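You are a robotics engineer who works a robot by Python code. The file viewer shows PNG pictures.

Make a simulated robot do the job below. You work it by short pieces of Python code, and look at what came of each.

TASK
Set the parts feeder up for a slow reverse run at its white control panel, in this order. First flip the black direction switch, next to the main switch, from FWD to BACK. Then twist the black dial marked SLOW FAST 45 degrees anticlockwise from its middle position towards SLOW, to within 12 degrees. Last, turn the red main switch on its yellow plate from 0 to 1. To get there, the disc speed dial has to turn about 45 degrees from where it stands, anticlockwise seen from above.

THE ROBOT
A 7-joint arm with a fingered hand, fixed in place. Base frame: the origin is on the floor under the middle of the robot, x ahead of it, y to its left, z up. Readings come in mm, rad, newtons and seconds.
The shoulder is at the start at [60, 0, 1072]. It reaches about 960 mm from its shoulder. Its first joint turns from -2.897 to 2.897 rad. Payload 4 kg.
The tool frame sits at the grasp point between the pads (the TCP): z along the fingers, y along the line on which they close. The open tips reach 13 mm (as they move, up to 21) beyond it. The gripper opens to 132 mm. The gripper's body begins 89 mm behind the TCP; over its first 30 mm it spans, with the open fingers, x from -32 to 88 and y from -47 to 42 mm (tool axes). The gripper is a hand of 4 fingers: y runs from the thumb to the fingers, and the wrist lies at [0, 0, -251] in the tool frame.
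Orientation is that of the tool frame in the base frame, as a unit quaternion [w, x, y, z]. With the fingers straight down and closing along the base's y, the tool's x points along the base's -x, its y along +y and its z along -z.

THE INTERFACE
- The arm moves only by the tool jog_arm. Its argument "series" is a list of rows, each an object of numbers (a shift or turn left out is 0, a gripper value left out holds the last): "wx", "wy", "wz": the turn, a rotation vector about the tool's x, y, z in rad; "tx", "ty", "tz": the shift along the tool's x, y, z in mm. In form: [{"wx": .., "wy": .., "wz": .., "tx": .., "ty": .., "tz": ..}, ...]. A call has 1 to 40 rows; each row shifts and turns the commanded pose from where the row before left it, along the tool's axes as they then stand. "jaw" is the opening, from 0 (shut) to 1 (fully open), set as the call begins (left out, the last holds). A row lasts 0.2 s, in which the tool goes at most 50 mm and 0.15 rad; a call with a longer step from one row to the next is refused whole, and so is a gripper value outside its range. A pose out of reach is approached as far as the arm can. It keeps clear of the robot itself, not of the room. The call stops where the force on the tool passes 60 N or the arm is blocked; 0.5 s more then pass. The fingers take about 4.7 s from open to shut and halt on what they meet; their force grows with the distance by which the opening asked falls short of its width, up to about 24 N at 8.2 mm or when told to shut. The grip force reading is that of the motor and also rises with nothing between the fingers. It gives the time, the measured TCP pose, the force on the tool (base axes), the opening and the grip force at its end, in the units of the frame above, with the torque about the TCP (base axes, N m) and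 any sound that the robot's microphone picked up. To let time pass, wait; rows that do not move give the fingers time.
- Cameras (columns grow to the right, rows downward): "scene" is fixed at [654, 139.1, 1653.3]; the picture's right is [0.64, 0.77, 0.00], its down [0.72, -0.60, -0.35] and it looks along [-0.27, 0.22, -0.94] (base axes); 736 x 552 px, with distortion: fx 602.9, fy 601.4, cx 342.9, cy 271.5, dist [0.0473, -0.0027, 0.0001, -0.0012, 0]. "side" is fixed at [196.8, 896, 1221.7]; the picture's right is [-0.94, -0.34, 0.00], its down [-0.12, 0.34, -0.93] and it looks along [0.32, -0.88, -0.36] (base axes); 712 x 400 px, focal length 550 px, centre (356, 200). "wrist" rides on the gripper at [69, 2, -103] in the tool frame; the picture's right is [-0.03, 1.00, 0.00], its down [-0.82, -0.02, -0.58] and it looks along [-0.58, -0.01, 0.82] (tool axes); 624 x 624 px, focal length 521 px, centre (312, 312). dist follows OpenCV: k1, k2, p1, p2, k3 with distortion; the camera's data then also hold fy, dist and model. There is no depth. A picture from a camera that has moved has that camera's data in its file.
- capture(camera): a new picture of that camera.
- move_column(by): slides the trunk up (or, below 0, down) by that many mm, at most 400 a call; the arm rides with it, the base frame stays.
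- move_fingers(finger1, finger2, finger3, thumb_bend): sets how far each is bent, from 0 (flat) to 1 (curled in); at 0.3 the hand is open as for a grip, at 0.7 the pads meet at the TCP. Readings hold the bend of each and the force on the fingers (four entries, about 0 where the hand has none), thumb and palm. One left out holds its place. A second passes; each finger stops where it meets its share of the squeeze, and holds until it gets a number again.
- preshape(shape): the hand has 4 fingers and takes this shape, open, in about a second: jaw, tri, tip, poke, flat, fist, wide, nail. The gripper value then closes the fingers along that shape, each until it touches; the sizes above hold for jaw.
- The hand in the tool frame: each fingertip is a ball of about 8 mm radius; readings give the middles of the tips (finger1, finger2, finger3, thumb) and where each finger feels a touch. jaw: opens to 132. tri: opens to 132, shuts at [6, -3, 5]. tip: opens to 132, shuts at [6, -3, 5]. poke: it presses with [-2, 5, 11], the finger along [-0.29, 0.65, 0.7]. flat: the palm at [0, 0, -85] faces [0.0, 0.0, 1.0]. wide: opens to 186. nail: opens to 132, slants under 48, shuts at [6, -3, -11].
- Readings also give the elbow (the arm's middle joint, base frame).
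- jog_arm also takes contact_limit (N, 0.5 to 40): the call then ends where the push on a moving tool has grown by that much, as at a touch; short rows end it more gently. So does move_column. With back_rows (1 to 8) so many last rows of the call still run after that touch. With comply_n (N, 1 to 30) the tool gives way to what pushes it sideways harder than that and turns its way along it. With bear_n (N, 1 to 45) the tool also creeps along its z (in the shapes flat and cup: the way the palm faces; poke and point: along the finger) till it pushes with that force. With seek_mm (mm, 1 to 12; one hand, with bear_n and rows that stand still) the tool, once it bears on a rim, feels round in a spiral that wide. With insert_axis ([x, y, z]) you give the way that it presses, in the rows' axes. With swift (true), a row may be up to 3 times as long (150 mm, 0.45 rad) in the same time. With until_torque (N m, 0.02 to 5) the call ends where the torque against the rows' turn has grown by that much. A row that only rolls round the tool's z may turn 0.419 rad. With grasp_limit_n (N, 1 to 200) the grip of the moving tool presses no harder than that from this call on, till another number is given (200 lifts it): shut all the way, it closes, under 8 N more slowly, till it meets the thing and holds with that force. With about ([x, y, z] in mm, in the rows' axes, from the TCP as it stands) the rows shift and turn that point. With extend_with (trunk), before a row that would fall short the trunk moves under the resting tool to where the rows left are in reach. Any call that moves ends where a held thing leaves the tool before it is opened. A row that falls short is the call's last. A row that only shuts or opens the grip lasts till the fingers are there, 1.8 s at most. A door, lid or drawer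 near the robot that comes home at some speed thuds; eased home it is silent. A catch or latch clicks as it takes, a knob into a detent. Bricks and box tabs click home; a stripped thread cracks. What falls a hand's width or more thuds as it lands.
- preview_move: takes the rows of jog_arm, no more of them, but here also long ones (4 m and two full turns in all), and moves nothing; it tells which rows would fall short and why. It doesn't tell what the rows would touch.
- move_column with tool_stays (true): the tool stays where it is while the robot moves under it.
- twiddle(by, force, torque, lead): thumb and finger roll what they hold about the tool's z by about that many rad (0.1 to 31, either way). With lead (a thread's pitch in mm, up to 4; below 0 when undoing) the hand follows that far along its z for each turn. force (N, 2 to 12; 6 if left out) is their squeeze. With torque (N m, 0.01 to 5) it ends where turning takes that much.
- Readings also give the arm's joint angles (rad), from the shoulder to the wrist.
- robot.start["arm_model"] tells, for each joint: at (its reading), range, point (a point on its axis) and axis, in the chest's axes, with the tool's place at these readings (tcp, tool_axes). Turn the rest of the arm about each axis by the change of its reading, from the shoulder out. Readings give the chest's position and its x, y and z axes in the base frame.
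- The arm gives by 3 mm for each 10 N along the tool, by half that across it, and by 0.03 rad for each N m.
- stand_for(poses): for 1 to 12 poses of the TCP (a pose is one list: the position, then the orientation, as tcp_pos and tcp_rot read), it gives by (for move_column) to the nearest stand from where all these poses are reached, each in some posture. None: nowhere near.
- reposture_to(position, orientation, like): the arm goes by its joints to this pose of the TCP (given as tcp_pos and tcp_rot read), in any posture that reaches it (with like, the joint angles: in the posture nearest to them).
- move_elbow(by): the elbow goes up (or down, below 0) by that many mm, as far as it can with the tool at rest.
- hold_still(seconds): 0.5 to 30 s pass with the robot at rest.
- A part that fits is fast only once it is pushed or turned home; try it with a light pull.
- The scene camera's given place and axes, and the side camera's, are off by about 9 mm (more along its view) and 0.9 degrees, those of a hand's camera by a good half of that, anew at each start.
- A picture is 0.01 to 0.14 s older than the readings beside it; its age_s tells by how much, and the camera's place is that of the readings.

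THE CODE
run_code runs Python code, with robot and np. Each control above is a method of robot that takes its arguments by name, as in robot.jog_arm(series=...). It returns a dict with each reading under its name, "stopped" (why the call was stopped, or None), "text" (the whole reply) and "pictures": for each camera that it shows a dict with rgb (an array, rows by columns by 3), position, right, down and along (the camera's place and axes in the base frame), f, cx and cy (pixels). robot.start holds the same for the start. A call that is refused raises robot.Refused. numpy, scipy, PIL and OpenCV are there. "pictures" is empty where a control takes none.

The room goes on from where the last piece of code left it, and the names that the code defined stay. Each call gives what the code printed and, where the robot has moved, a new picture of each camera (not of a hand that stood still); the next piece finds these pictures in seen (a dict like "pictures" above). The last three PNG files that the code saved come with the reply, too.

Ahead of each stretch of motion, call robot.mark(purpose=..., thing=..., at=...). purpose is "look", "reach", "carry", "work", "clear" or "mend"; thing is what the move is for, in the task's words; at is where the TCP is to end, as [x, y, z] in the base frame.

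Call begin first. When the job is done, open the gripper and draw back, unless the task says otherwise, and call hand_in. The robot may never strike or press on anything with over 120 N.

Request:
begin()

```text
The code runs in /workdir/runs/start0.
clock: 0.0
tcp_pos: [177.6, 375.0, 1043.0]
tcp_rot: [-0.001, 0.0, 1.0, 0.001]
contact_force: [0.0, 0.2, 0.4]
torque: [0.01, -0.03, -0.01]
grip_width: 131.9
grip_force: 0.1
shape: jaw
bend: [0.3, 0.3, 0.3, 0.3]
finger forces: [0.0, 0.1, 0.0, 0.0, 0.0, 0.1]
fingertips: [[18.4, 73.5, 4.9], [-17.8, 73.7, 5.4], [-18.1, -74.1, 5.5], [18.4, -73.9, 4.9]]
joint angles: [-1.288, 0.143, -0.021, 1.965, 0.003, 1.033, -0.307]
elbow: [82.8, 81.6, 1431.8]
trunk travel left (down, up): [-517.0, 73.0]
chest position: [-0.2, 0.1, 1071.3]
chest axes: [[1.0, 0.0, -0.0001], [0.0, 1.0, -0.0001], [0.0001, 0.0001, 1.0]]
at 0 s; pictures: scene, wrist, side
```

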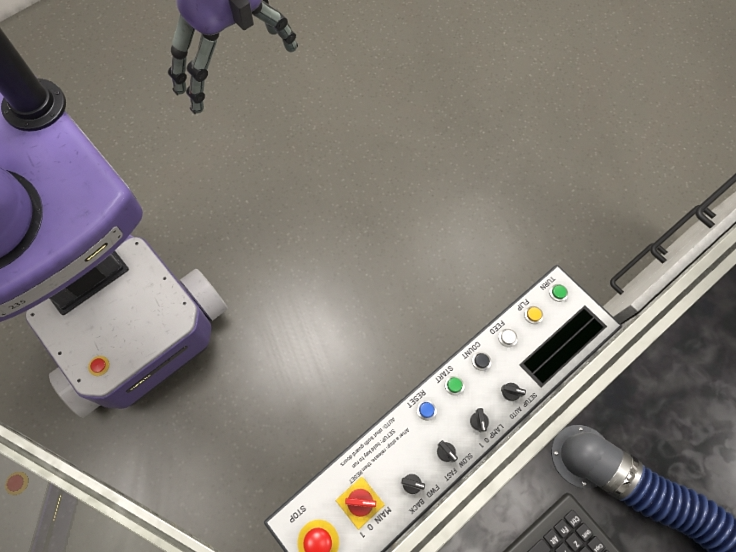

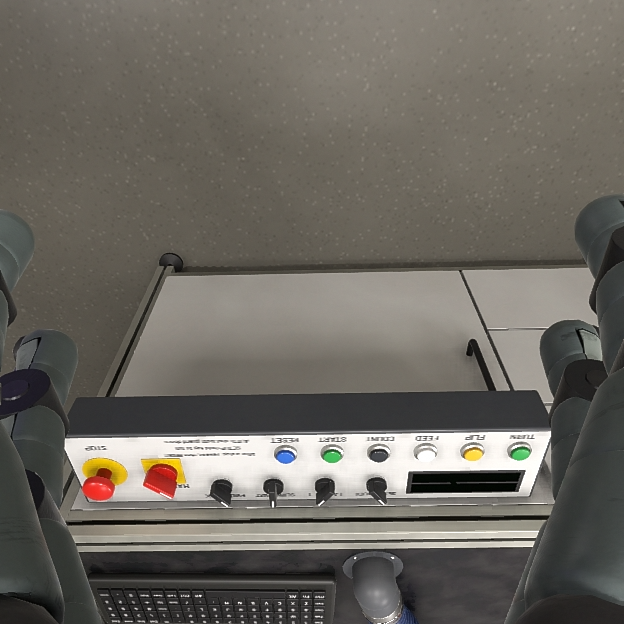

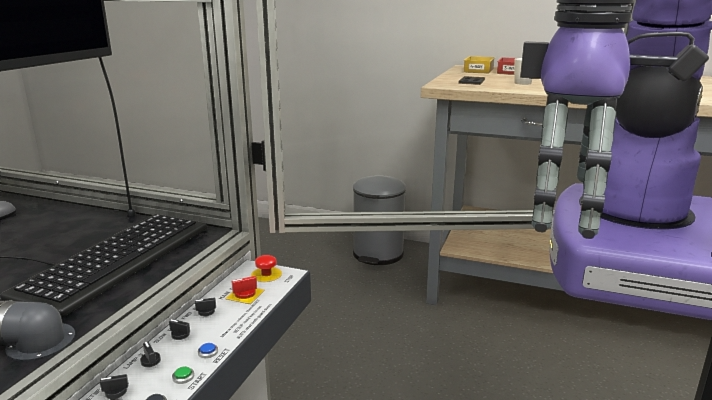

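```python
from PIL import Image
import cv2
P=robot.start['pictures']
for k,v in P.items():
    print(k,{a:(b if a!='rgb' else b.shape) for a,b in v.items()})
print({k:v for k,v in robot.start.items() if k not in('pictures','text')})
def crop(img,box,s,name):
    im=Image.fromarray(img).crop(box); im=im.resize((im.width*s,im.height*s),Image.BICUBIC); im.save(name)
crop(P['scene']['rgb'],(290,360,540,552),5,'a.png')
crop(P['wrist']['rgb'],(70,420,410,530),4,'b.png')
crop(P['side']['rgb'],(90,240,320,400),5,'c.png')
```

```text
scene {'position': array([ 654. ,  139.1, 1653.3]), 'right': array([0.6361, 0.7716, 0.    ]), 'down': array([ 0.7229, -0.5959, -0.3499]), 'along': array([-0.27  ,  0.2226, -0.9368]), 'f': 602.9, 'cx': 342.9, 'cy': 271.5, 'fy': 601.4, 'dist': array([ 0.0473, -0.0027,  0.0001, -0.0012,  0.    ]), 'model': 'radial', 'age_s': 0.062, 'rgb': (552, 736, 3)}
wrist {'position': array([ 107.7,  376.5, 1145.7]), 'right': array([ 2.360e-02,  9.997e-01, -6.000e-04]), 'down': array([ 0.8165, -0.019 ,  0.577 ]), 'along': array([ 0.5769, -0.0142, -0.8167]), 'f': 521.1, 'cx': 312.0, 'cy': 312.0, 'age_s': 0.023, 'rgb': (624, 624, 3)}
side {'position': array([ 196.8,  896. , 1221.7]), 'right': array([-0.9389, -0.3442,  0.    ]), 'down': array([-0.124 ,  0.3383, -0.9328]), 'along': array([ 0.3211, -0.8758, -0.3603]), 'f': 549.5, 'cx': 356.0, 'cy': 200.0, 'age_s': 0.104, 'rgb': (400, 712, 3)}
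{'stopped': None, 'clock': 0.0, 'tcp_pos': [177.6, 375.0, 1043.0], 'tcp_rot': [-0.001, 0.0, 1.0, 0.001], 'contact_force': [0.0, 0.2, 0.4], 'torque': [0.01, -0.03, -0.01], 'grip_width': 131.9, 'grip_force': 0.1, 'shape': 'jaw', 'bend': [0.3, 0.3, 0.3, 0.3], 'finger forces': [0.0, 0.1, 0.0, 0.0, 0.0, 0.1], 'fingertips': [[18.4, 73.5, 4.9], [-17.8, 73.7, 5.4], [-18.1, -74.1, 5.5], [18.4, -73.9, 4.9]], 'joint angles': [-1.288, 0.143, -0.021, 1.965, 0.003, 1.033, -0.307], 'elbow': [82.8, 81.6, 1431.8], 'trunk travel left (down, up)': [-517.0, 73.0], 'chest position': [-0.2, 0.1, 1071.3], 'chest axes': [[1.0, 0.0, -0.0001], [0.0, 1.0, -0.0001], [0.0001, 0.0001, 1.0]], 'arm_model': {'at': [-1.28735, 0.14312, -0.02182, 1.96594, 0.00349, 1.03254, -0.30665], 'range': [[-2.86234, 2.86234], [-1.46608, 2.05949], [-2.56563, 2.56563], [0.03491, 2.56563], [-2.86234, 2.86234], [-2.00713, 2.00713], [-3.00197, 3.00197]], 'point': [[59.9, -0.1, -165.4], [59.9, -0.1, 0.2], [64.3, 15.1, 110.0], [85.8, 85.9, 360.7], [118.9, 190.8, 338.7], [177.1, 374.7, 223.6], [177.1, 374.7, 153.6]], 'axis': [[0.0001, 0.0001, -1.0], [-0.9601, 0.2796, -0.0001], [0.0398, 0.1368, 0.9898], [-0.9539, 0.3002, -0.0032], [0.2593, 0.8186, -0.5125], [-0.9533, 0.3019, -0.0001], [0.0002, 0.0001, -1.0]], 'slides': [False, False, False, False, False, False, False], 'tcp': [177.2, 374.7, -27.7], 'tool_axes': [[-1.0, 0.0001, -0.0002], [0.0001, 1.0, 0.0001], [0.0002, 0.0001, -1.0]]}}
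at 0 s; pictures: a.png, b.png, c.png
```

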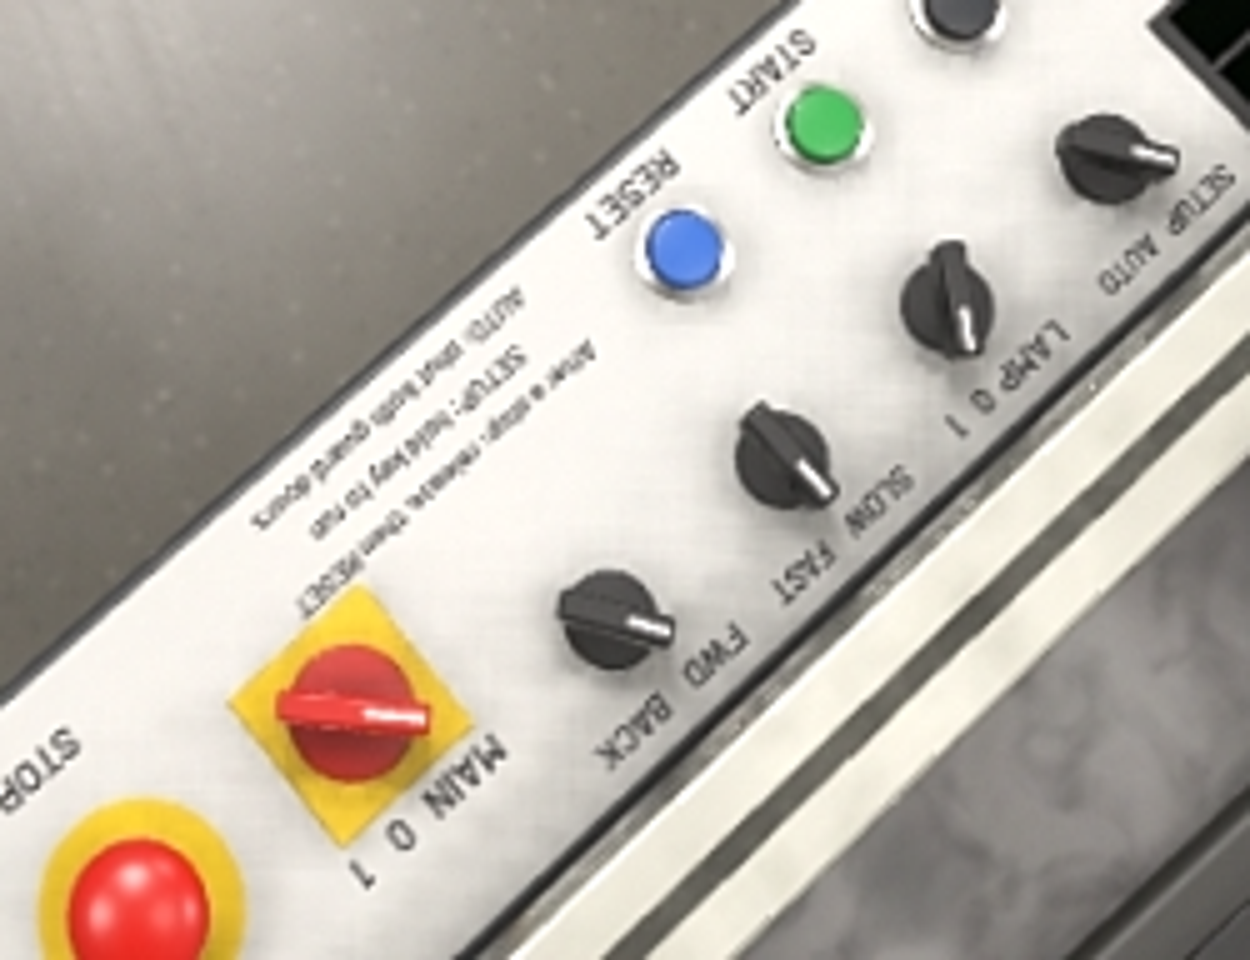

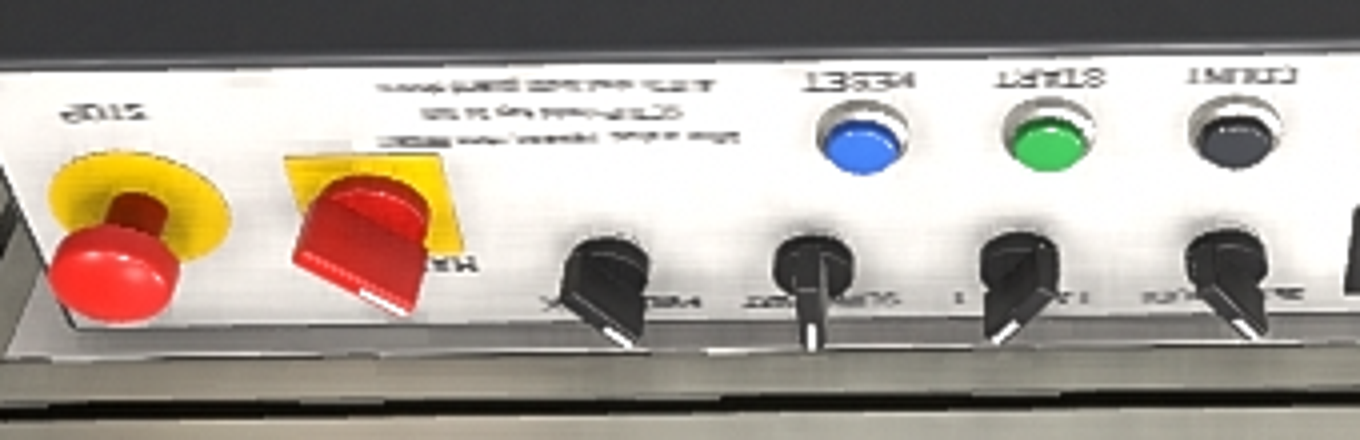

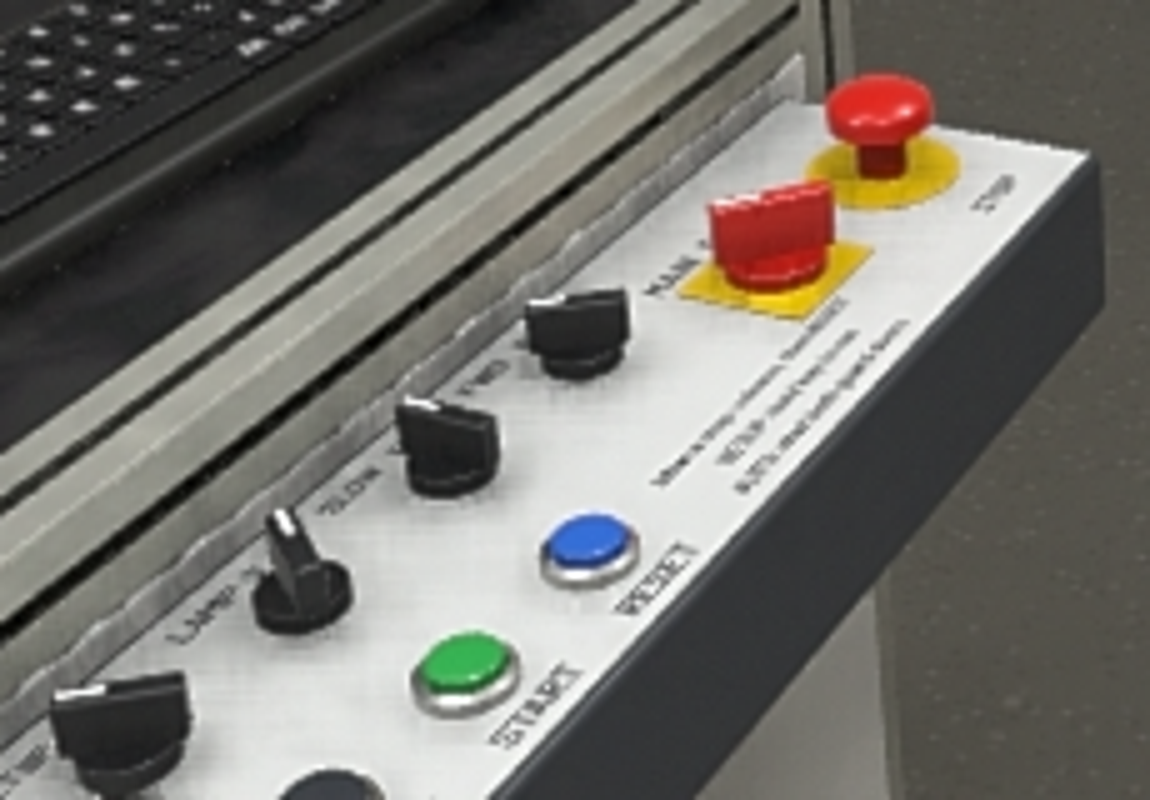

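```python
from scipy.spatial.transform import Rotation as Rot
from scipy.optimize import least_squares
np.set_printoptions(precision=3,suppress=True)
def KD(c):
    K=np.array([[c['f'],0,c['cx']],[0,c.get('fy',c['f']),c['cy']],[0,0,1.]]); return K,np.array(c.get('dist',np.zeros(5)),float)
def Rc(c): 
    M=np.array([c['right'],c['down'],c['along']]).T
    u,s,vt=np.linalg.svd(M); return u@vt
def ray(c,uv):
    K,D=KD(c); p=cv2.undistortPoints(np.array([[uv]],float),K,D)[0,0]
    d=Rc(c)@np.array([p[0],p[1],1]); return np.array(c['position'],float),d/np.linalg.norm(d)
def proj(c,X):
    K,D=KD(c); X=np.atleast_2d(X); Y=(X-c['position'])@Rc(c)
    return cv2.projectPoints(Y.astype(float),np.zeros(3),np.zeros(3),K,D)[0][:,0]
def tri(rs):
    A=sum(np.eye(3)-np.outer(d,d) for o,d in rs); b=sum((np.eye(3)-np.outer(d,d))@o for o,d in rs)
    X=np.linalg.solve(A,b); return X,[round(float(np.linalg.norm(np.cross(X-o,d))),1) for o,d in rs]
sa=lambda x,y:(290+x/5,360+y/5); wb=lambda x,y:(70+x/4,420+y/4); sc=lambda x,y:(90+x/5,240+y/5)
obs={
'blue':dict(scene=sa(685,249),wrist=wb(861,148),side=sc(589,538)),
'green':dict(scene=sa(824,124),wrist=wb(1050,145),side=sc(466,658)),
'yp_n+':dict(scene=sa(360,583),wrist=wb(441,155),side=sc(806,319)),
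'yp_n-':dict(scene=sa(229,705),wrist=wb(285,156),side=sc(873,248)),
'yp_f+':dict(scene=sa(475,726),wrist=wb(465,251),side=sc(679,293)),
'main_mark':dict(scene=sa(396,716),wrist=wb(384,302),side=sc(736,200)),
'dir_mark':dict(scene=sa(651,628),wrist=wb(614,337),side=sc(547,300)),
'dial_mark':dict(scene=sa(816,481),wrist=wb(811,336),side=sc(421,403)),
'lamp_mark':dict(scene=sa(965,331),wrist=wb(1005,331),side=sc(283,520)),
'setup_mark':dict(scene=sa(1155,157),wrist=wb(1245,329),side=sc(78,692)),
'corner_n-':dict(scene=(268,523),wrist=(66,437.5),side=sc(1088,153)),
'turn':dict(scene=(560,292),wrist=(520,453)),
'flip':dict(scene=(534.5,314),wrist=(473,454)),
}
for k,o in obs.items():
    print(k,*tri([ray(P[c],uv) for c,uv in o.items()]))
crop(P['scene']['rgb'],(460,250,660,420),5,'a.png')
crop(P['wrist']['rgb'],(350,400,570,530),5,'b.png')
crop(P['scene']['rgb'],(250,440,450,552),6,'c.png')
```

```text
blue [641.299 323.639 712.923] [6.0, 6.5, 4.6]
green [640.576 383.337 713.454] [6.7, 6.8, 5.1]
yp_n+ [650.846 184.833 705.655] [5.5, 7.9, 4.2]
yp_n- [652.437 133.45  704.726] [5.3, 7.9, 4.7]
yp_f+ [701.868 184.881 705.165] [4.9, 7.4, 4.4]
main_mark [684.989 168.141 737.004] [5.2, 7.1, 4.6]
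dir_mark [713.692 239.336 731.282] [4.6, 6.2, 4.8]
dial_mark [714.482 304.273 731.143] [5.3, 6.4, 4.9]
lamp_mark [712.24  368.571 731.609] [6.5, 6.4, 5.7]
setup_mark [711.901 448.606 731.799] [6.3, 5.3, 5.9]
corner_n- [612.078  41.166 702.637] [6.8, 11.8, 6.3]
turn [636.297 620.532 710.898] [5.1, 5.1]
flip [636.587 561.445 711.022] [5.4, 5.4]
at 0 s; pictures: a.png, b.png, c.png
```

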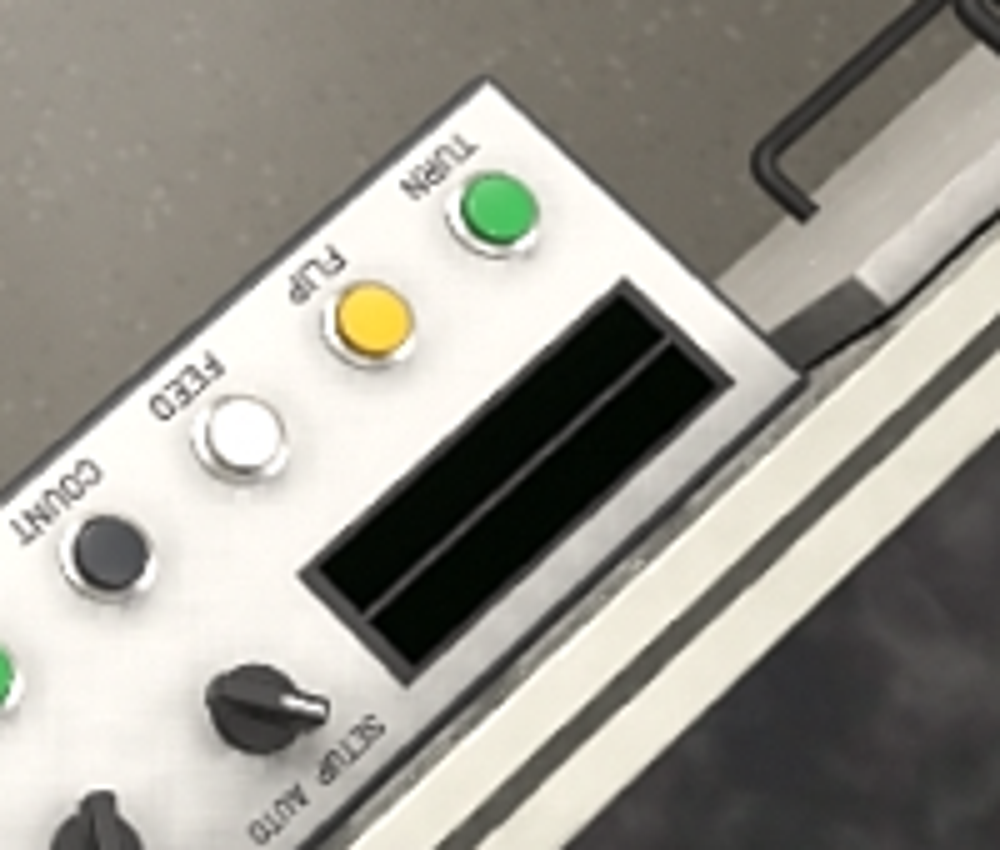

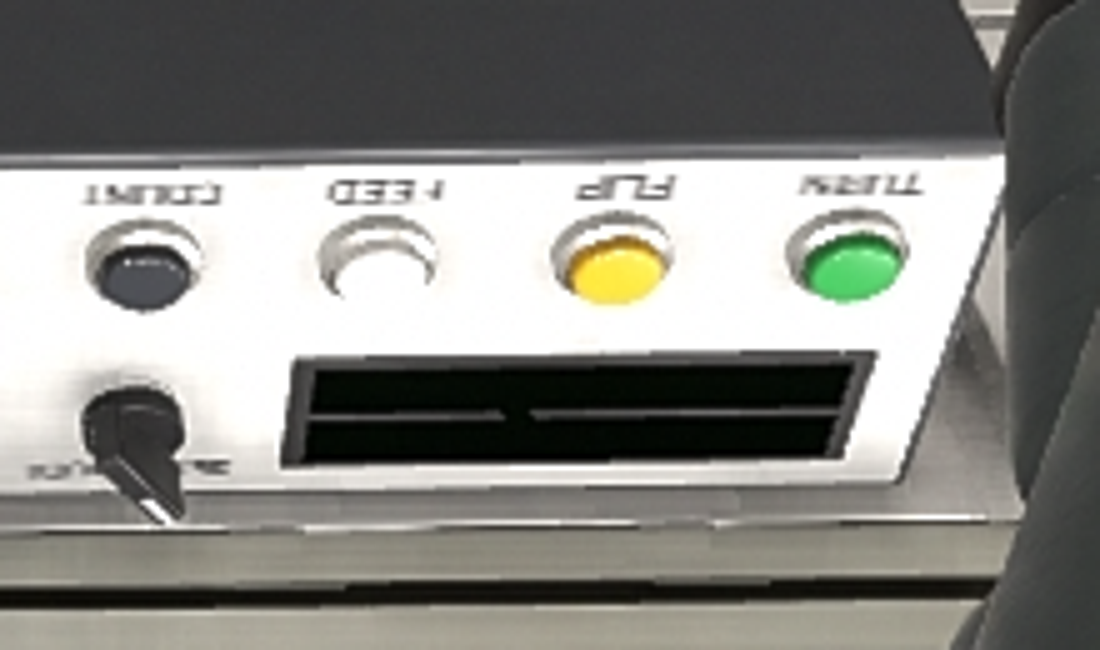

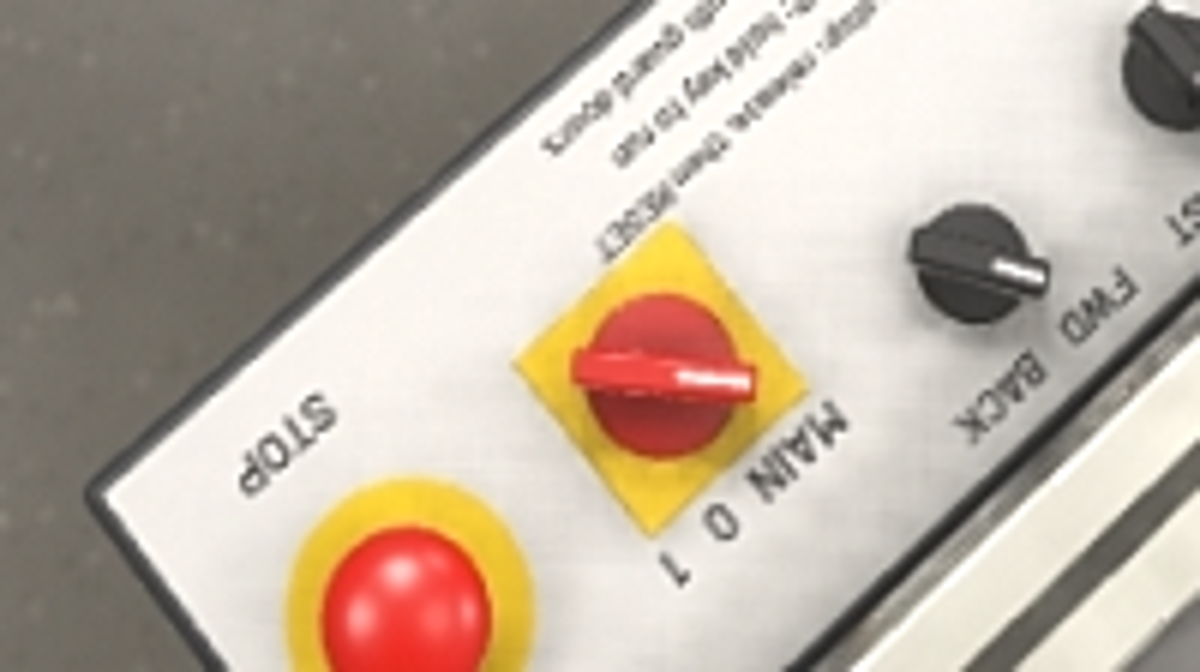

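```python
def Rq(q): return Rot.from_quat([q[1],q[2],q[3],q[0]]).as_matrix()
S=robot.start
tips=np.array(S['tcp_pos'])+np.array(S['fingertips'])@Rq(S['tcp_rot']).T
for c in P: print(c,proj(P[c],tips))
crop(P['scene']['rgb'],(150,0,320,130),6,'a.png')
crop(P['side']['rgb'],(500,120,640,260),6,'b.png')
def topdown(c,z,x0,x1,y0,y1,s):
    xs=np.arange(x1,x0,-1/s); ys=np.arange(y1,y0,-1/s)
    X,Y=np.meshgrid(xs,ys,indexing='ij')
    uv=proj(c,np.c_[X.ravel(),Y.ravel(),np.full(X.size,z)]).reshape(*X.shape,2).astype(np.float32)-0.5
    return cv2.remap(c['rgb'],uv[...,0],uv[...,1],cv2.INTER_CUBIC)
Image.fromarray(topdown(P['scene'],731,590,820,60,480,3)).save('c.png')
```

```text
scene [[283.39   16.819]
 [301.084  34.796]
 [205.49   97.151]
 [188.162  77.312]]
wrist [[639.997 216.621]
 [593.174 341.94 ]
 [ 39.398 351.854]
 [-13.128 230.01 ]]
side [[589.318 230.034]
 [542.479 224.601]
 [548.638 172.695]
 [585.379 175.907]]
at 0 s; pictures: a.png, b.png, c.png
```

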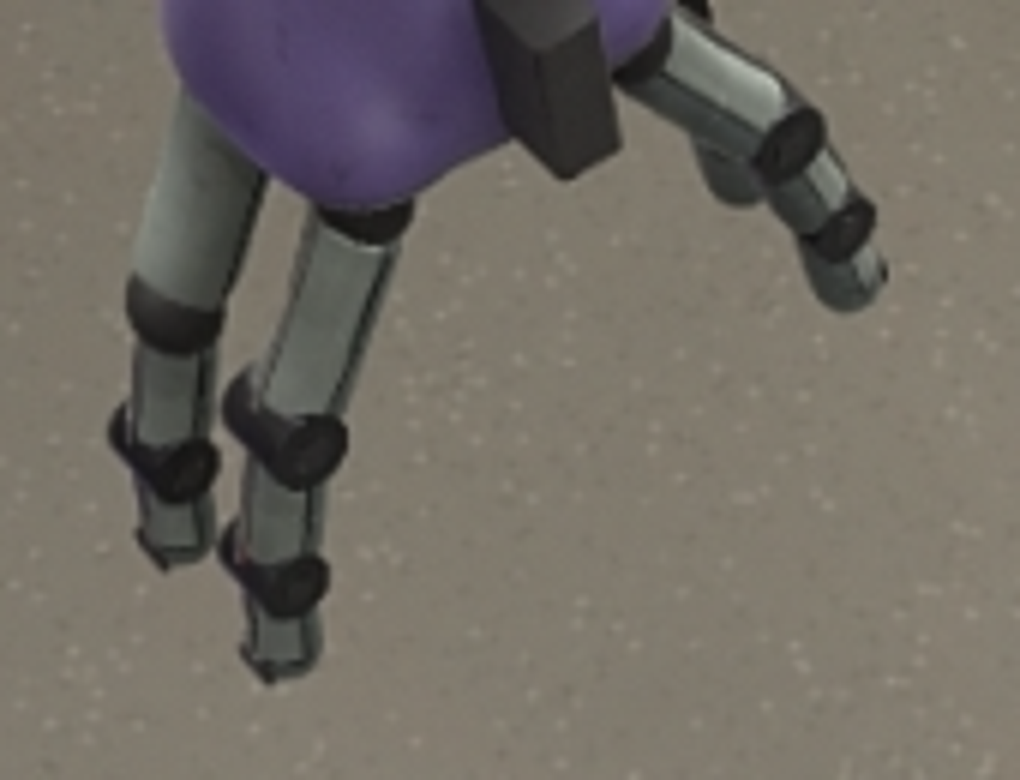

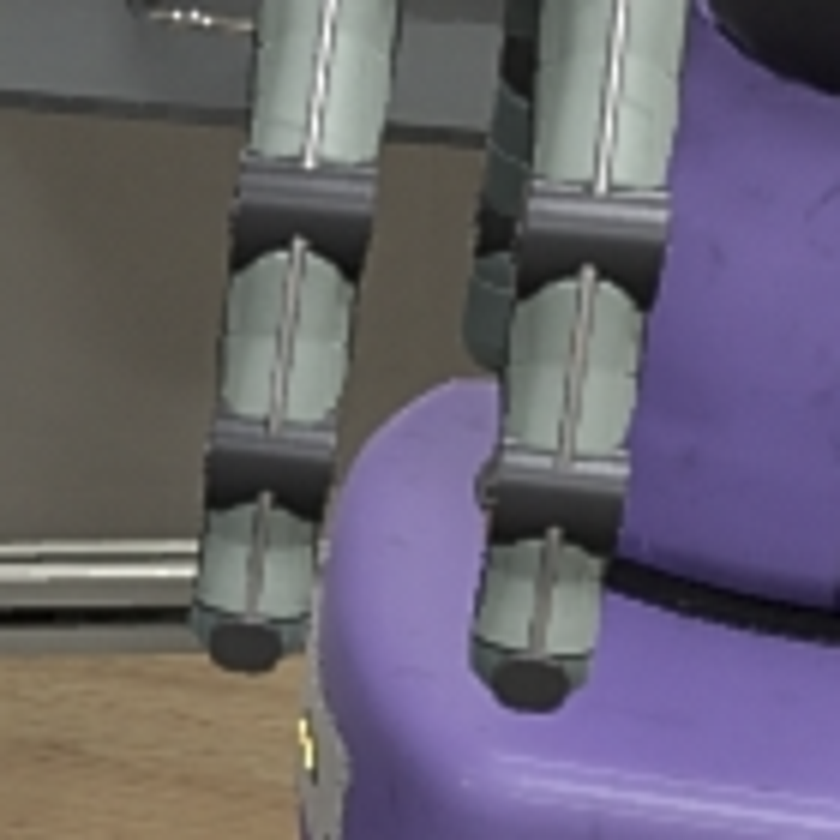

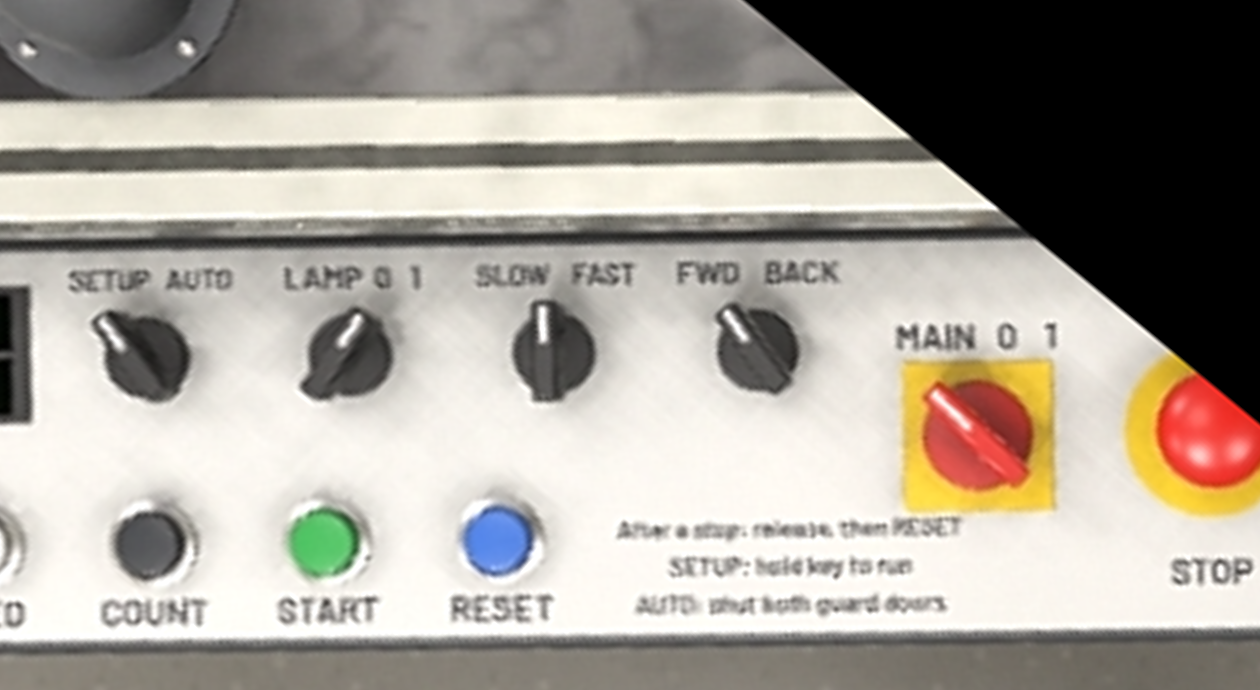

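```python
def adj(c,p):
    R=Rc(c); c2=dict(c); c2['position']=np.array(c['position'])+R@p[:3]
    R2=R@Rot.from_rotvec(p[3:]).as_matrix(); c2['right'],c2['down'],c2['along']=R2.T; return c2
views={'scene':('scene',P['scene']),'side':('side',P['side']),'wrist':('wrist',P['wrist'])}
obs['corner_n-']=dict(scene=(250+103/6,440+495/6),side=sc(1088,153))
a2=lambda x,y:(460+x/5,250+y/5); w2=lambda x,y:(350+x/5,400+y/5)
obs['turn']=dict(scene=a2(500,207),wrist=w2(853,270))
obs['flip']=dict(scene=a2(374,319),wrist=w2(617,273))
obs['count']=dict(scene=a2(111,552),wrist=w2(144,280))
obs['disp_n-']=dict(scene=a2(297,573),wrist=w2(295,358))
obs['disp_n+']=dict(scene=a2(625,277),wrist=w2(877,350))
obs['disp_f+']=dict(scene=a2(736,381),wrist=w2(843,459))
obs['disp_f-']=dict(scene=a2(407,688),wrist=w2(280,469))
known=[('scene',tips[0],(273,28.3)),('scene',tips[1],(290.8,45.8)),('scene',tips[2],(197.2,107.5)),('scene',tips[3],(179.7,88.3)),
       ('side',tips[0],(588.8,228.7)),('side',tips[1],(542,222.5))]
level=[['blue','green','turn','flip','count'],['dir_mark','dial_mark','lamp_mark','setup_mark'],['yp_n+','yp_n-','yp_f+'],['disp_n-','disp_n+','disp_f+','disp_f-']]
def BA(verbose=True):
    names=list(obs); cams=['scene','side','wrist']
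    X0=[tri([ray(views[v][1],uv) for v,uv in obs[n].items()])[0] for n in names]
    sig=np.array([[5,5,9,.01,.01,.01],[5,5,9,.01,.01,.01],[3,3,5,.006,.006,.006]])
    def unpack(x):
        cp=dict(zip(cams,x[:18].reshape(3,6)*sig)); V={v:adj(c,cp[k]) for v,(k,c) in views.items()}
        return cp,V,dict(zip(names,x[18:].reshape(-1,3)))
    def f(x):
        cp,V,X=unpack(x); r=[x[:18]]
        for n in names:
            for v,uv in obs[n].items(): r.append((proj(V[v],X[n])[0]-uv)/(0.5 if v in cams else 1.0))
        for v,Xk,uv in known: r.append((proj(V[v],Xk)[0]-uv)/(1.5 if views[v][0]!='wrist' else 3))
        for g in level:
            z=np.array([X[n][2] for n in g]); r.append((z-z.mean())/0.5)
        return np.concatenate(r)
    s=least_squares(f,np.r_[np.zeros(18),np.ravel(X0)],loss='soft_l1',f_scale=2)
    cp,V,X=unpack(s.x); sd=np.sqrt(np.diag(np.linalg.inv(s.jac.T@s.jac)))[18:].reshape(-1,3)
    if verbose:
        print('cost',s.cost,cp)
        for n,d in zip(names,sd): print(n,X[n].round(1),d.round(1),{v:(proj(V[v],X[n])[0]-uv).round(1).tolist() for v,uv in obs[n].items()})
    return cp,V,X
cp,V,X=BA()
def onz(c,uv,z):
    o,d=ray(c,uv); return o+d*(z-o[2])/d[2]
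for uv in [(0,430),(200,545)]: print('door',onz(V['scene'],uv,770))
for uv in [(275,215),(535,213)]: print('door side',onz(V['side'],uv,770))
# rail: draw candidate lines
def overlay(c,lines,box,s,name):
    im=np.array(Image.fromarray(c['rgb']).crop(box).resize(((box[2]-box[0])*s,(box[3]-box[1])*s),Image.BICUBIC))
    for L,col in lines:
        uv=(proj(c,np.array(L,float))-box[:2])*s
        cv2.polylines(im,[np.round(uv).astype(np.int32)],False,col,1,cv2.LINE_AA)
    Image.fromarray(im).save(name)
for uv in [(300,500),(300,507),(300,521),(300,533),(300,548)]:
    print(uv,[onz(V['wrist'],uv,z).round(0) for z in (705,730,750,770)])
for uv in [(470,474),(474,478),(487,491),(502,506)]:
    print(uv,[onz(V['scene'],uv,z).round(0) for z in (705,730,750,770)])
crop(P['wrist']['rgb'],(30,440,330,600),4,'a.png')
crop(P['side']['rgb'],(0,150,330,400),4,'b.png')
```

```text
cost 10.014047348208567 {'scene': array([ 2.76 , -0.965, -2.698,  0.012,  0.009,  0.01 ]), 'side': array([ 0.494,  1.579,  0.321, -0.001,  0.   , -0.002]), 'wrist': array([ 0.766,  1.314, -8.677, -0.003, -0.   , -0.001])}
blue [637.5 330.8 720.2] [4.  2.8 4.2] {'scene': [-0.2, 0.0], 'wrist': [0.2, 0.1], 'side': [0.0, -0.1]}
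green [637.3 390.2 720.3] [3.9 2.9 4.2] {'scene': [0.0, -0.2], 'wrist': [-0.3, 0.2], 'side': [-0.1, 0.3]}
yp_n+ [646.2 192.9 712.9] [4.2 3.1 4.5] {'scene': [0.1, -0.1], 'wrist': [-0.4, -0.3], 'side': [-0.6, 0.1]}
yp_n- [646.9 142.1 712.7] [4.2 3.3 4.5] {'scene': [0.2, -0.1], 'wrist': [-0.2, 0.2], 'side': [0.2, 0.1]}
yp_f+ [696.8 192.7 712.7] [4.5 3.2 4.5] {'scene': [-0.2, -0.2], 'wrist': [-0.2, -0.0], 'side': [-0.5, -0.1]}
main_mark [679.9 175.9 744.2] [4.3 3.2 4.3] {'scene': [0.2, 0.1], 'wrist': [0.1, -0.1], 'side': [0.3, -0.2]}
dir_mark [709.2 246.3 738.1] [4.5 3.1 4.3] {'scene': [-0.3, 0.3], 'wrist': [0.6, -0.0], 'side': [0.1, -0.1]}
dial_mark [710.5 310.9 738. ] [4.5 3.  4.3] {'scene': [-0.2, -0.1], 'wrist': [0.1, 0.1], 'side': [-0.1, -0.1]}
lamp_mark [708.9 375.  738.1] [4.4 3.1 4.3] {'scene': [0.4, -0.0], 'wrist': [-0.2, 0.1], 'side': [0.3, 0.1]}
setup_mark [709.3 454.7 738.1] [4.4 3.2 4.3] {'scene': [-0.0, 0.2], 'wrist': [0.2, -0.1], 'side': [0.1, -0.0]}
corner_n- [605.2  48.7 712. ] [4.1 3.8 4.6] {'scene': [0.2, 0.1], 'side': [0.2, -0.0]}
turn [637.8 628.5 720.3] [4.1 3.9 4.2] {'scene': [-0.1, 0.2], 'wrist': [0.1, -0.0]}
flip [637.8 569.  720.3] [4.  3.5 4.2] {'scene': [-0.1, 0.1], 'wrist': [0.1, 0.0]}
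count [637.7 449.5 720.4] [4.  3.  4.2] {'scene': [-0.1, 0.1], 'wrist': [0.1, -0.1]}
disp_n- [679.8 492.3 712.8] [4.3 3.3 4.5] {'scene': [-0.1, -0.0], 'wrist': [0.0, 0.1]}
disp_n+ [680.  645.8 712.7] [4.4 4.1 4.5] {'scene': [-0.0, -0.1], 'wrist': [-0.1, 0.1]}
disp_f+ [726.5 646.3 712.8] [4.8 4.3 4.5] {'scene': [0.1, -0.1], 'wrist': [-0.1, -0.0]}
disp_f- [727.  492.1 712.9] [4.7 3.5 4.5] {'scene': [0.1, 0.1], 'wrist': [-0.0, -0.2]}
door [ 269.319 -155.25   770.   ]
door [571.989 -29.486 770.   ]
door side [726.808 -53.074 770.   ]
door side [ 210.636 -257.841  770.   ]
(300, 500) [array([750., 345., 705.]), array([714., 347., 730.]), array([685., 348., 750.]), array([656., 350., 770.])]
(300, 507) [array([766., 344., 705.]), array([730., 346., 730.]), array([700., 348., 750.]), array([670., 349., 770.])]
(300, 521) [array([801., 343., 705.]), array([762., 345., 730.]), array([731., 346., 750.]), array([700., 348., 770.])]
(300, 533) [array([832., 342., 705.]), array([792., 344., 730.]), array([759., 345., 750.]), array([727., 347., 770.])]
(300, 548) [array([873., 340., 705.]), array([830., 342., 730.]), array([796., 344., 750.]), array([762., 346., 770.])]
(470, 474) [array([747., 319., 705.]), array([745., 314., 730.]), array([743., 310., 750.]), array([741., 307., 770.])]
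(474, 478) [array([755., 319., 705.]), array([752., 315., 730.]), array([750., 311., 750.]), array([748., 307., 770.])]
(487, 491) [array([780., 321., 705.]), array([776., 316., 730.]), array([774., 313., 750.]), array([771., 309., 770.])]
(502, 506) [array([808., 323., 705.]), array([804., 319., 730.]), array([801., 315., 750.]), array([798., 311., 770.])]
at 0 s; pictures: a.png, b.png
```

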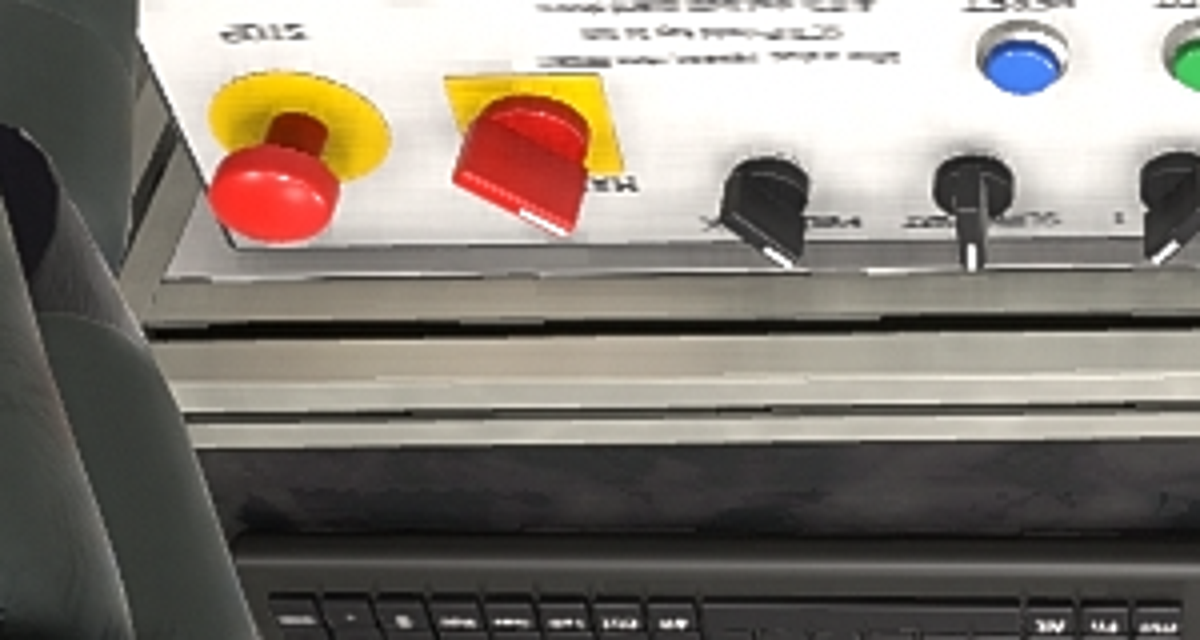

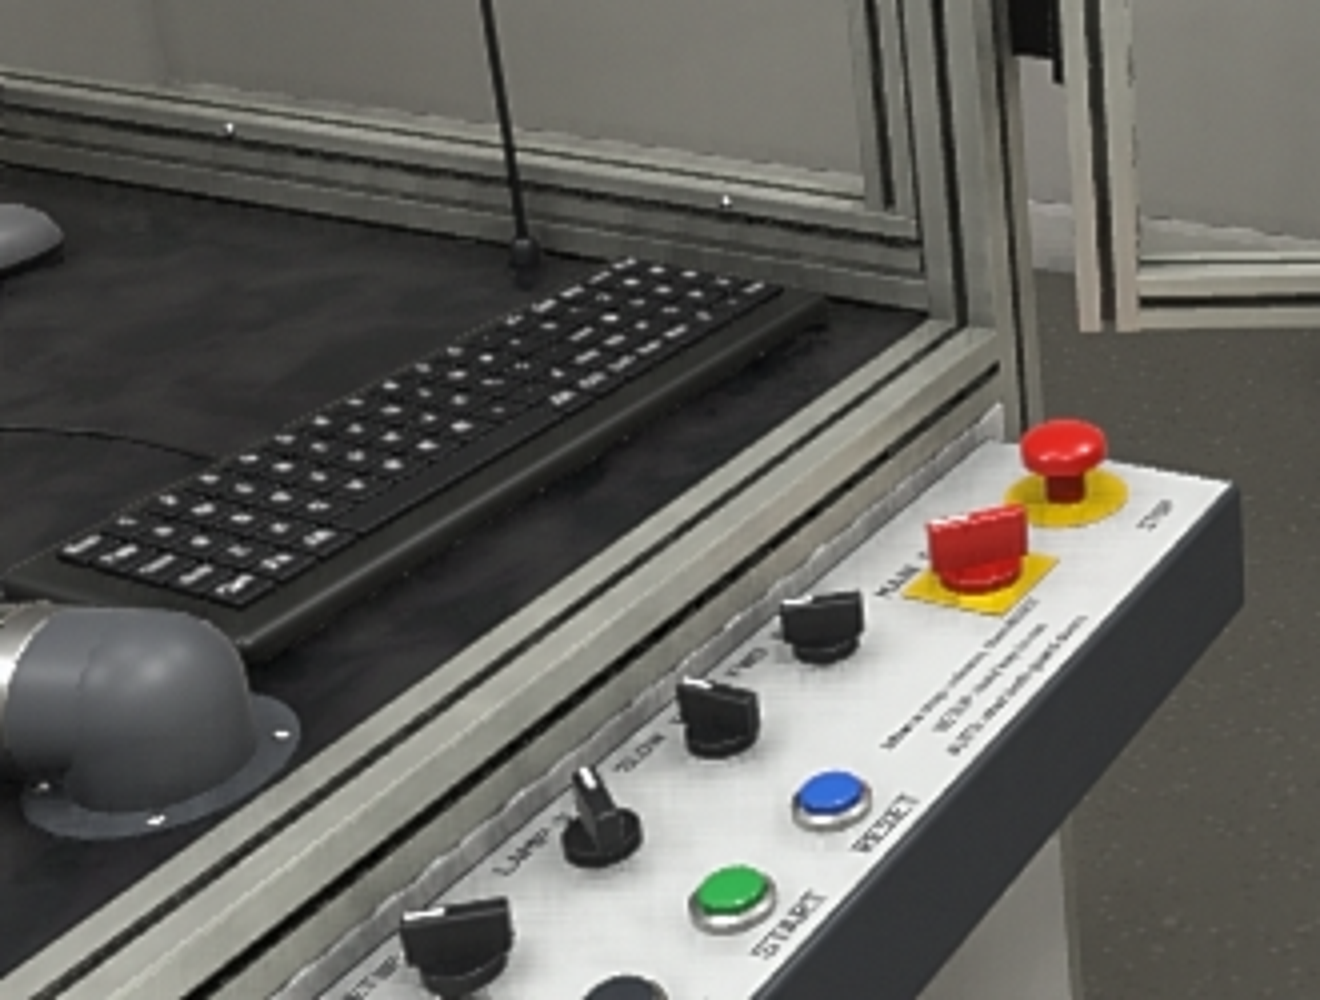

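```python
R0=np.diag([-1.,1,-1])
def Ryaw(d): return Rot.from_euler('z',d,degrees=True).as_matrix()@R0
def q_of(R): x,y,z,w=Rot.from_matrix(R).as_quat(); return [w,x,y,z]
def yaw_of(r): R=Rq(r['tcp_rot']); return np.degrees(np.arctan2(-R[1,0],-R[0,0]))
def rows_from(p,R,poses):
    rows=[]; p=np.array(p,float)
    for p2,R2 in poses:
        t=R.T@(p2-p); w=Rot.from_matrix(R.T@R2).as_rotvec()
        rows.append(dict(zip(['tx','ty','tz','wx','wy','wz'],map(float,np.r_[t,w])))); p,R=np.array(p2,float),R2
    return rows
def line(p,R,p2,R2,n):
    p=np.array(p,float);p2=np.array(p2,float); w=Rot.from_matrix(R.T@R2).as_rotvec()
    ss=(1-np.cos(np.pi*np.arange(1,n+1)/n))/2
    return [(p+(p2-p)*s,R@Rot.from_rotvec(w*s).as_matrix()) for s in ss]
cur=S
p,R=np.array(cur['tcp_pos']),Rq(cur['tcp_rot'])
rows=rows_from(p,R,line(p,R,[701,241,785],Ryaw(31),21))
print(robot.preview_move(series=rows)['text'])
print(robot.stand_for(poses=[[x,y,z]+q_of(Ryaw(a)) for x,y,z,a in [(701,241,734,31),(701,241,734,-35),(701,311,734,0),(701,311,734,48),(671,167,738,45),(671,167,738,-50)]])['text'])
seq=[(np.array(a[:3],float),Ryaw(a[3])) for a in [(701,241,785,31),(701,241,734,31),(701,241,734,-35),(701,241,770,-35),(701,311,770,0),(701,311,734,0),(701,311,734,48),(701,311,775,48),(671,167,775,45),(671,167,738,45),(671,167,738,-50)]]
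print(robot.preview_move(series=rows_from(p,R,seq))['text'])
Image.fromarray(topdown(V['scene'],738,640,740,130,400,5)).save('c.png')
```

```text
every row is in reach
fingertips at the last pose, as now bent (base frame): [[647.0, 295.0, 782.0], [678.0, 313.0, 782.0], [754.0, 186.0, 783.0], [724.0, 168.0, 783.0]]
by: None
would fall short: row 5, 6, 7, 8 (row 5: the arm is stretched; short by 21.0 mm and 0.175 rad; another posture of the arm reaches the last pose; with extend_with the robot looks for a place from which the rows are in reach)
fingertips at the last pose, as now bent (base frame): [[716.0, 227.0, 735.0], [739.0, 200.0, 736.0], [626.0, 105.0, 735.0], [603.0, 132.0, 735.0]]
at 0 s; pictures: scene, wrist, side, c.png
```

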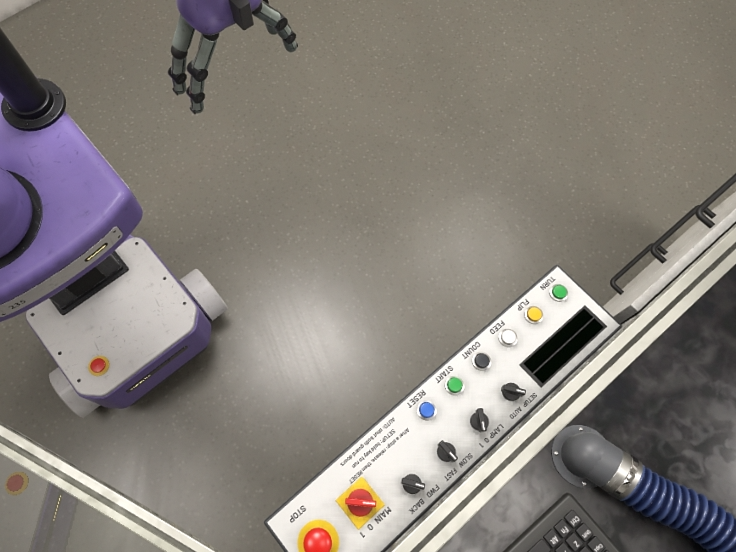

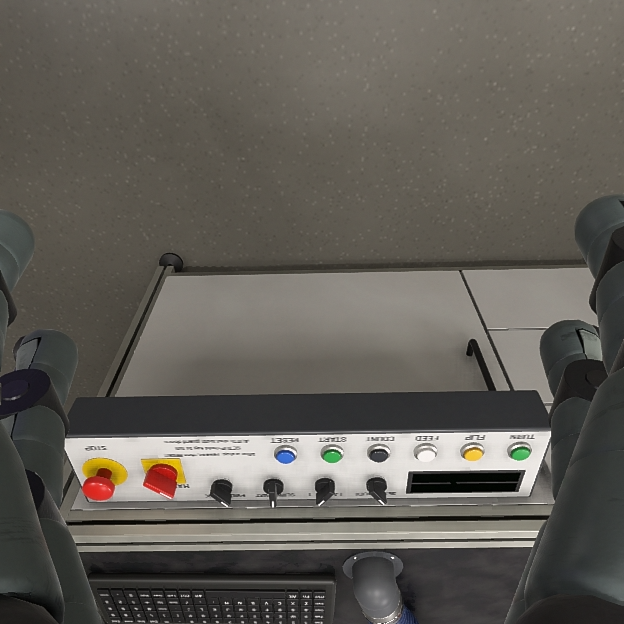

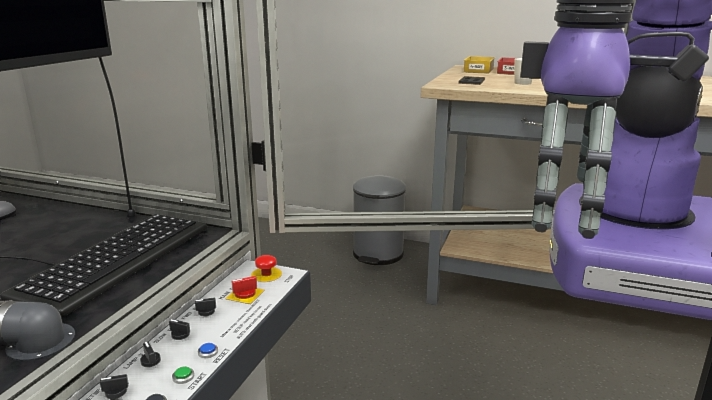

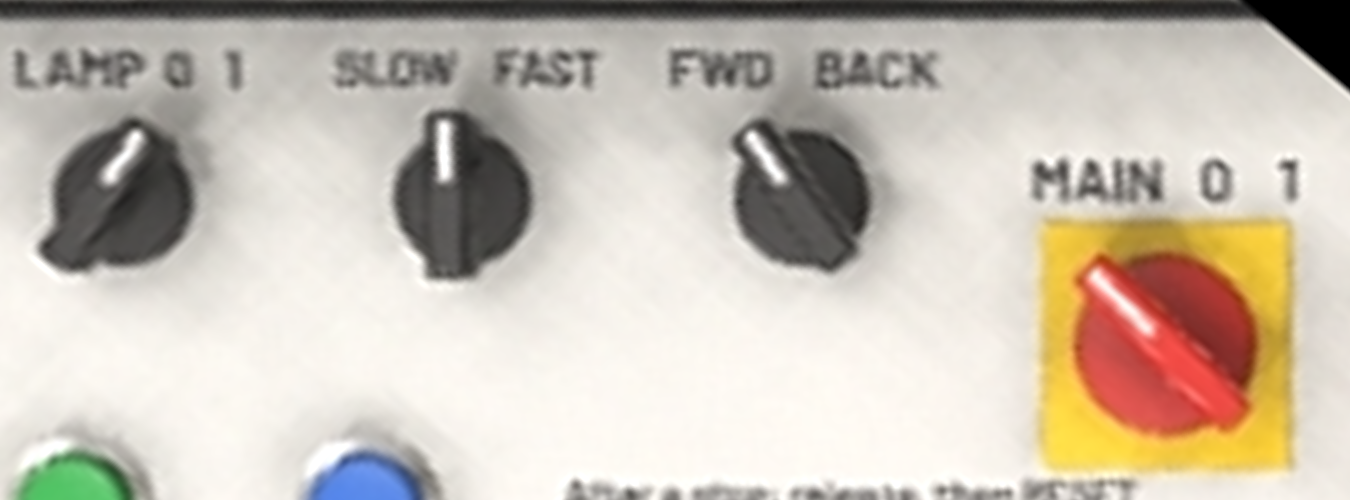

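```python
def Rg(yaw,lean): return Rot.from_euler('z',yaw,degrees=True).as_matrix()@Rot.from_euler('y',-lean,degrees=True).as_matrix()@R0
def pose(G,yaw,lean):
    R=Rg(yaw,lean); return np.array(G,float)-5*R[:,2],R
print(Rg(0,10))
for L in (6,8,10,12):
    seq=[pose(a[:3],a[3],a[4]) for a in [(701,241,780,33,L),(701,241,730,33,L),(701,241,730,0,L),(701,241,730,-38,L),(701,241,760,-35,L),(701,311,760,0,L),(705,313,730,0,L),(705,313,730,50,L),(701,311,775,48,L),(671,167,775,45,0),(671,167,735,45,0),(671,167,735,-50,0)]]
    print(L,robot.preview_move(series=rows_from(p,R,seq))['text'].split('\n')[0])
    print([round(float(np.linalg.norm(a-251*b[:,2]-[60,0,1072]))) for a,b in seq])
```

```text
[[-0.985  0.     0.174]
 [ 0.     1.     0.   ]
 [-0.174  0.    -0.985]]
6 every row is in reach
[660, 664, 666, 677, 673, 691, 698, 698, 689, 635, 639, 639]
8 every row is in reach
[651, 656, 658, 673, 668, 683, 691, 690, 681, 635, 639, 639]
10 every row is in reach
[643, 648, 650, 669, 663, 675, 683, 683, 673, 635, 639, 639]
12 every row is in reach
[634, 640, 642, 665, 659, 668, 676, 675, 665, 635, 639, 639]
at 0 s; pictures: scene, wrist, side
```

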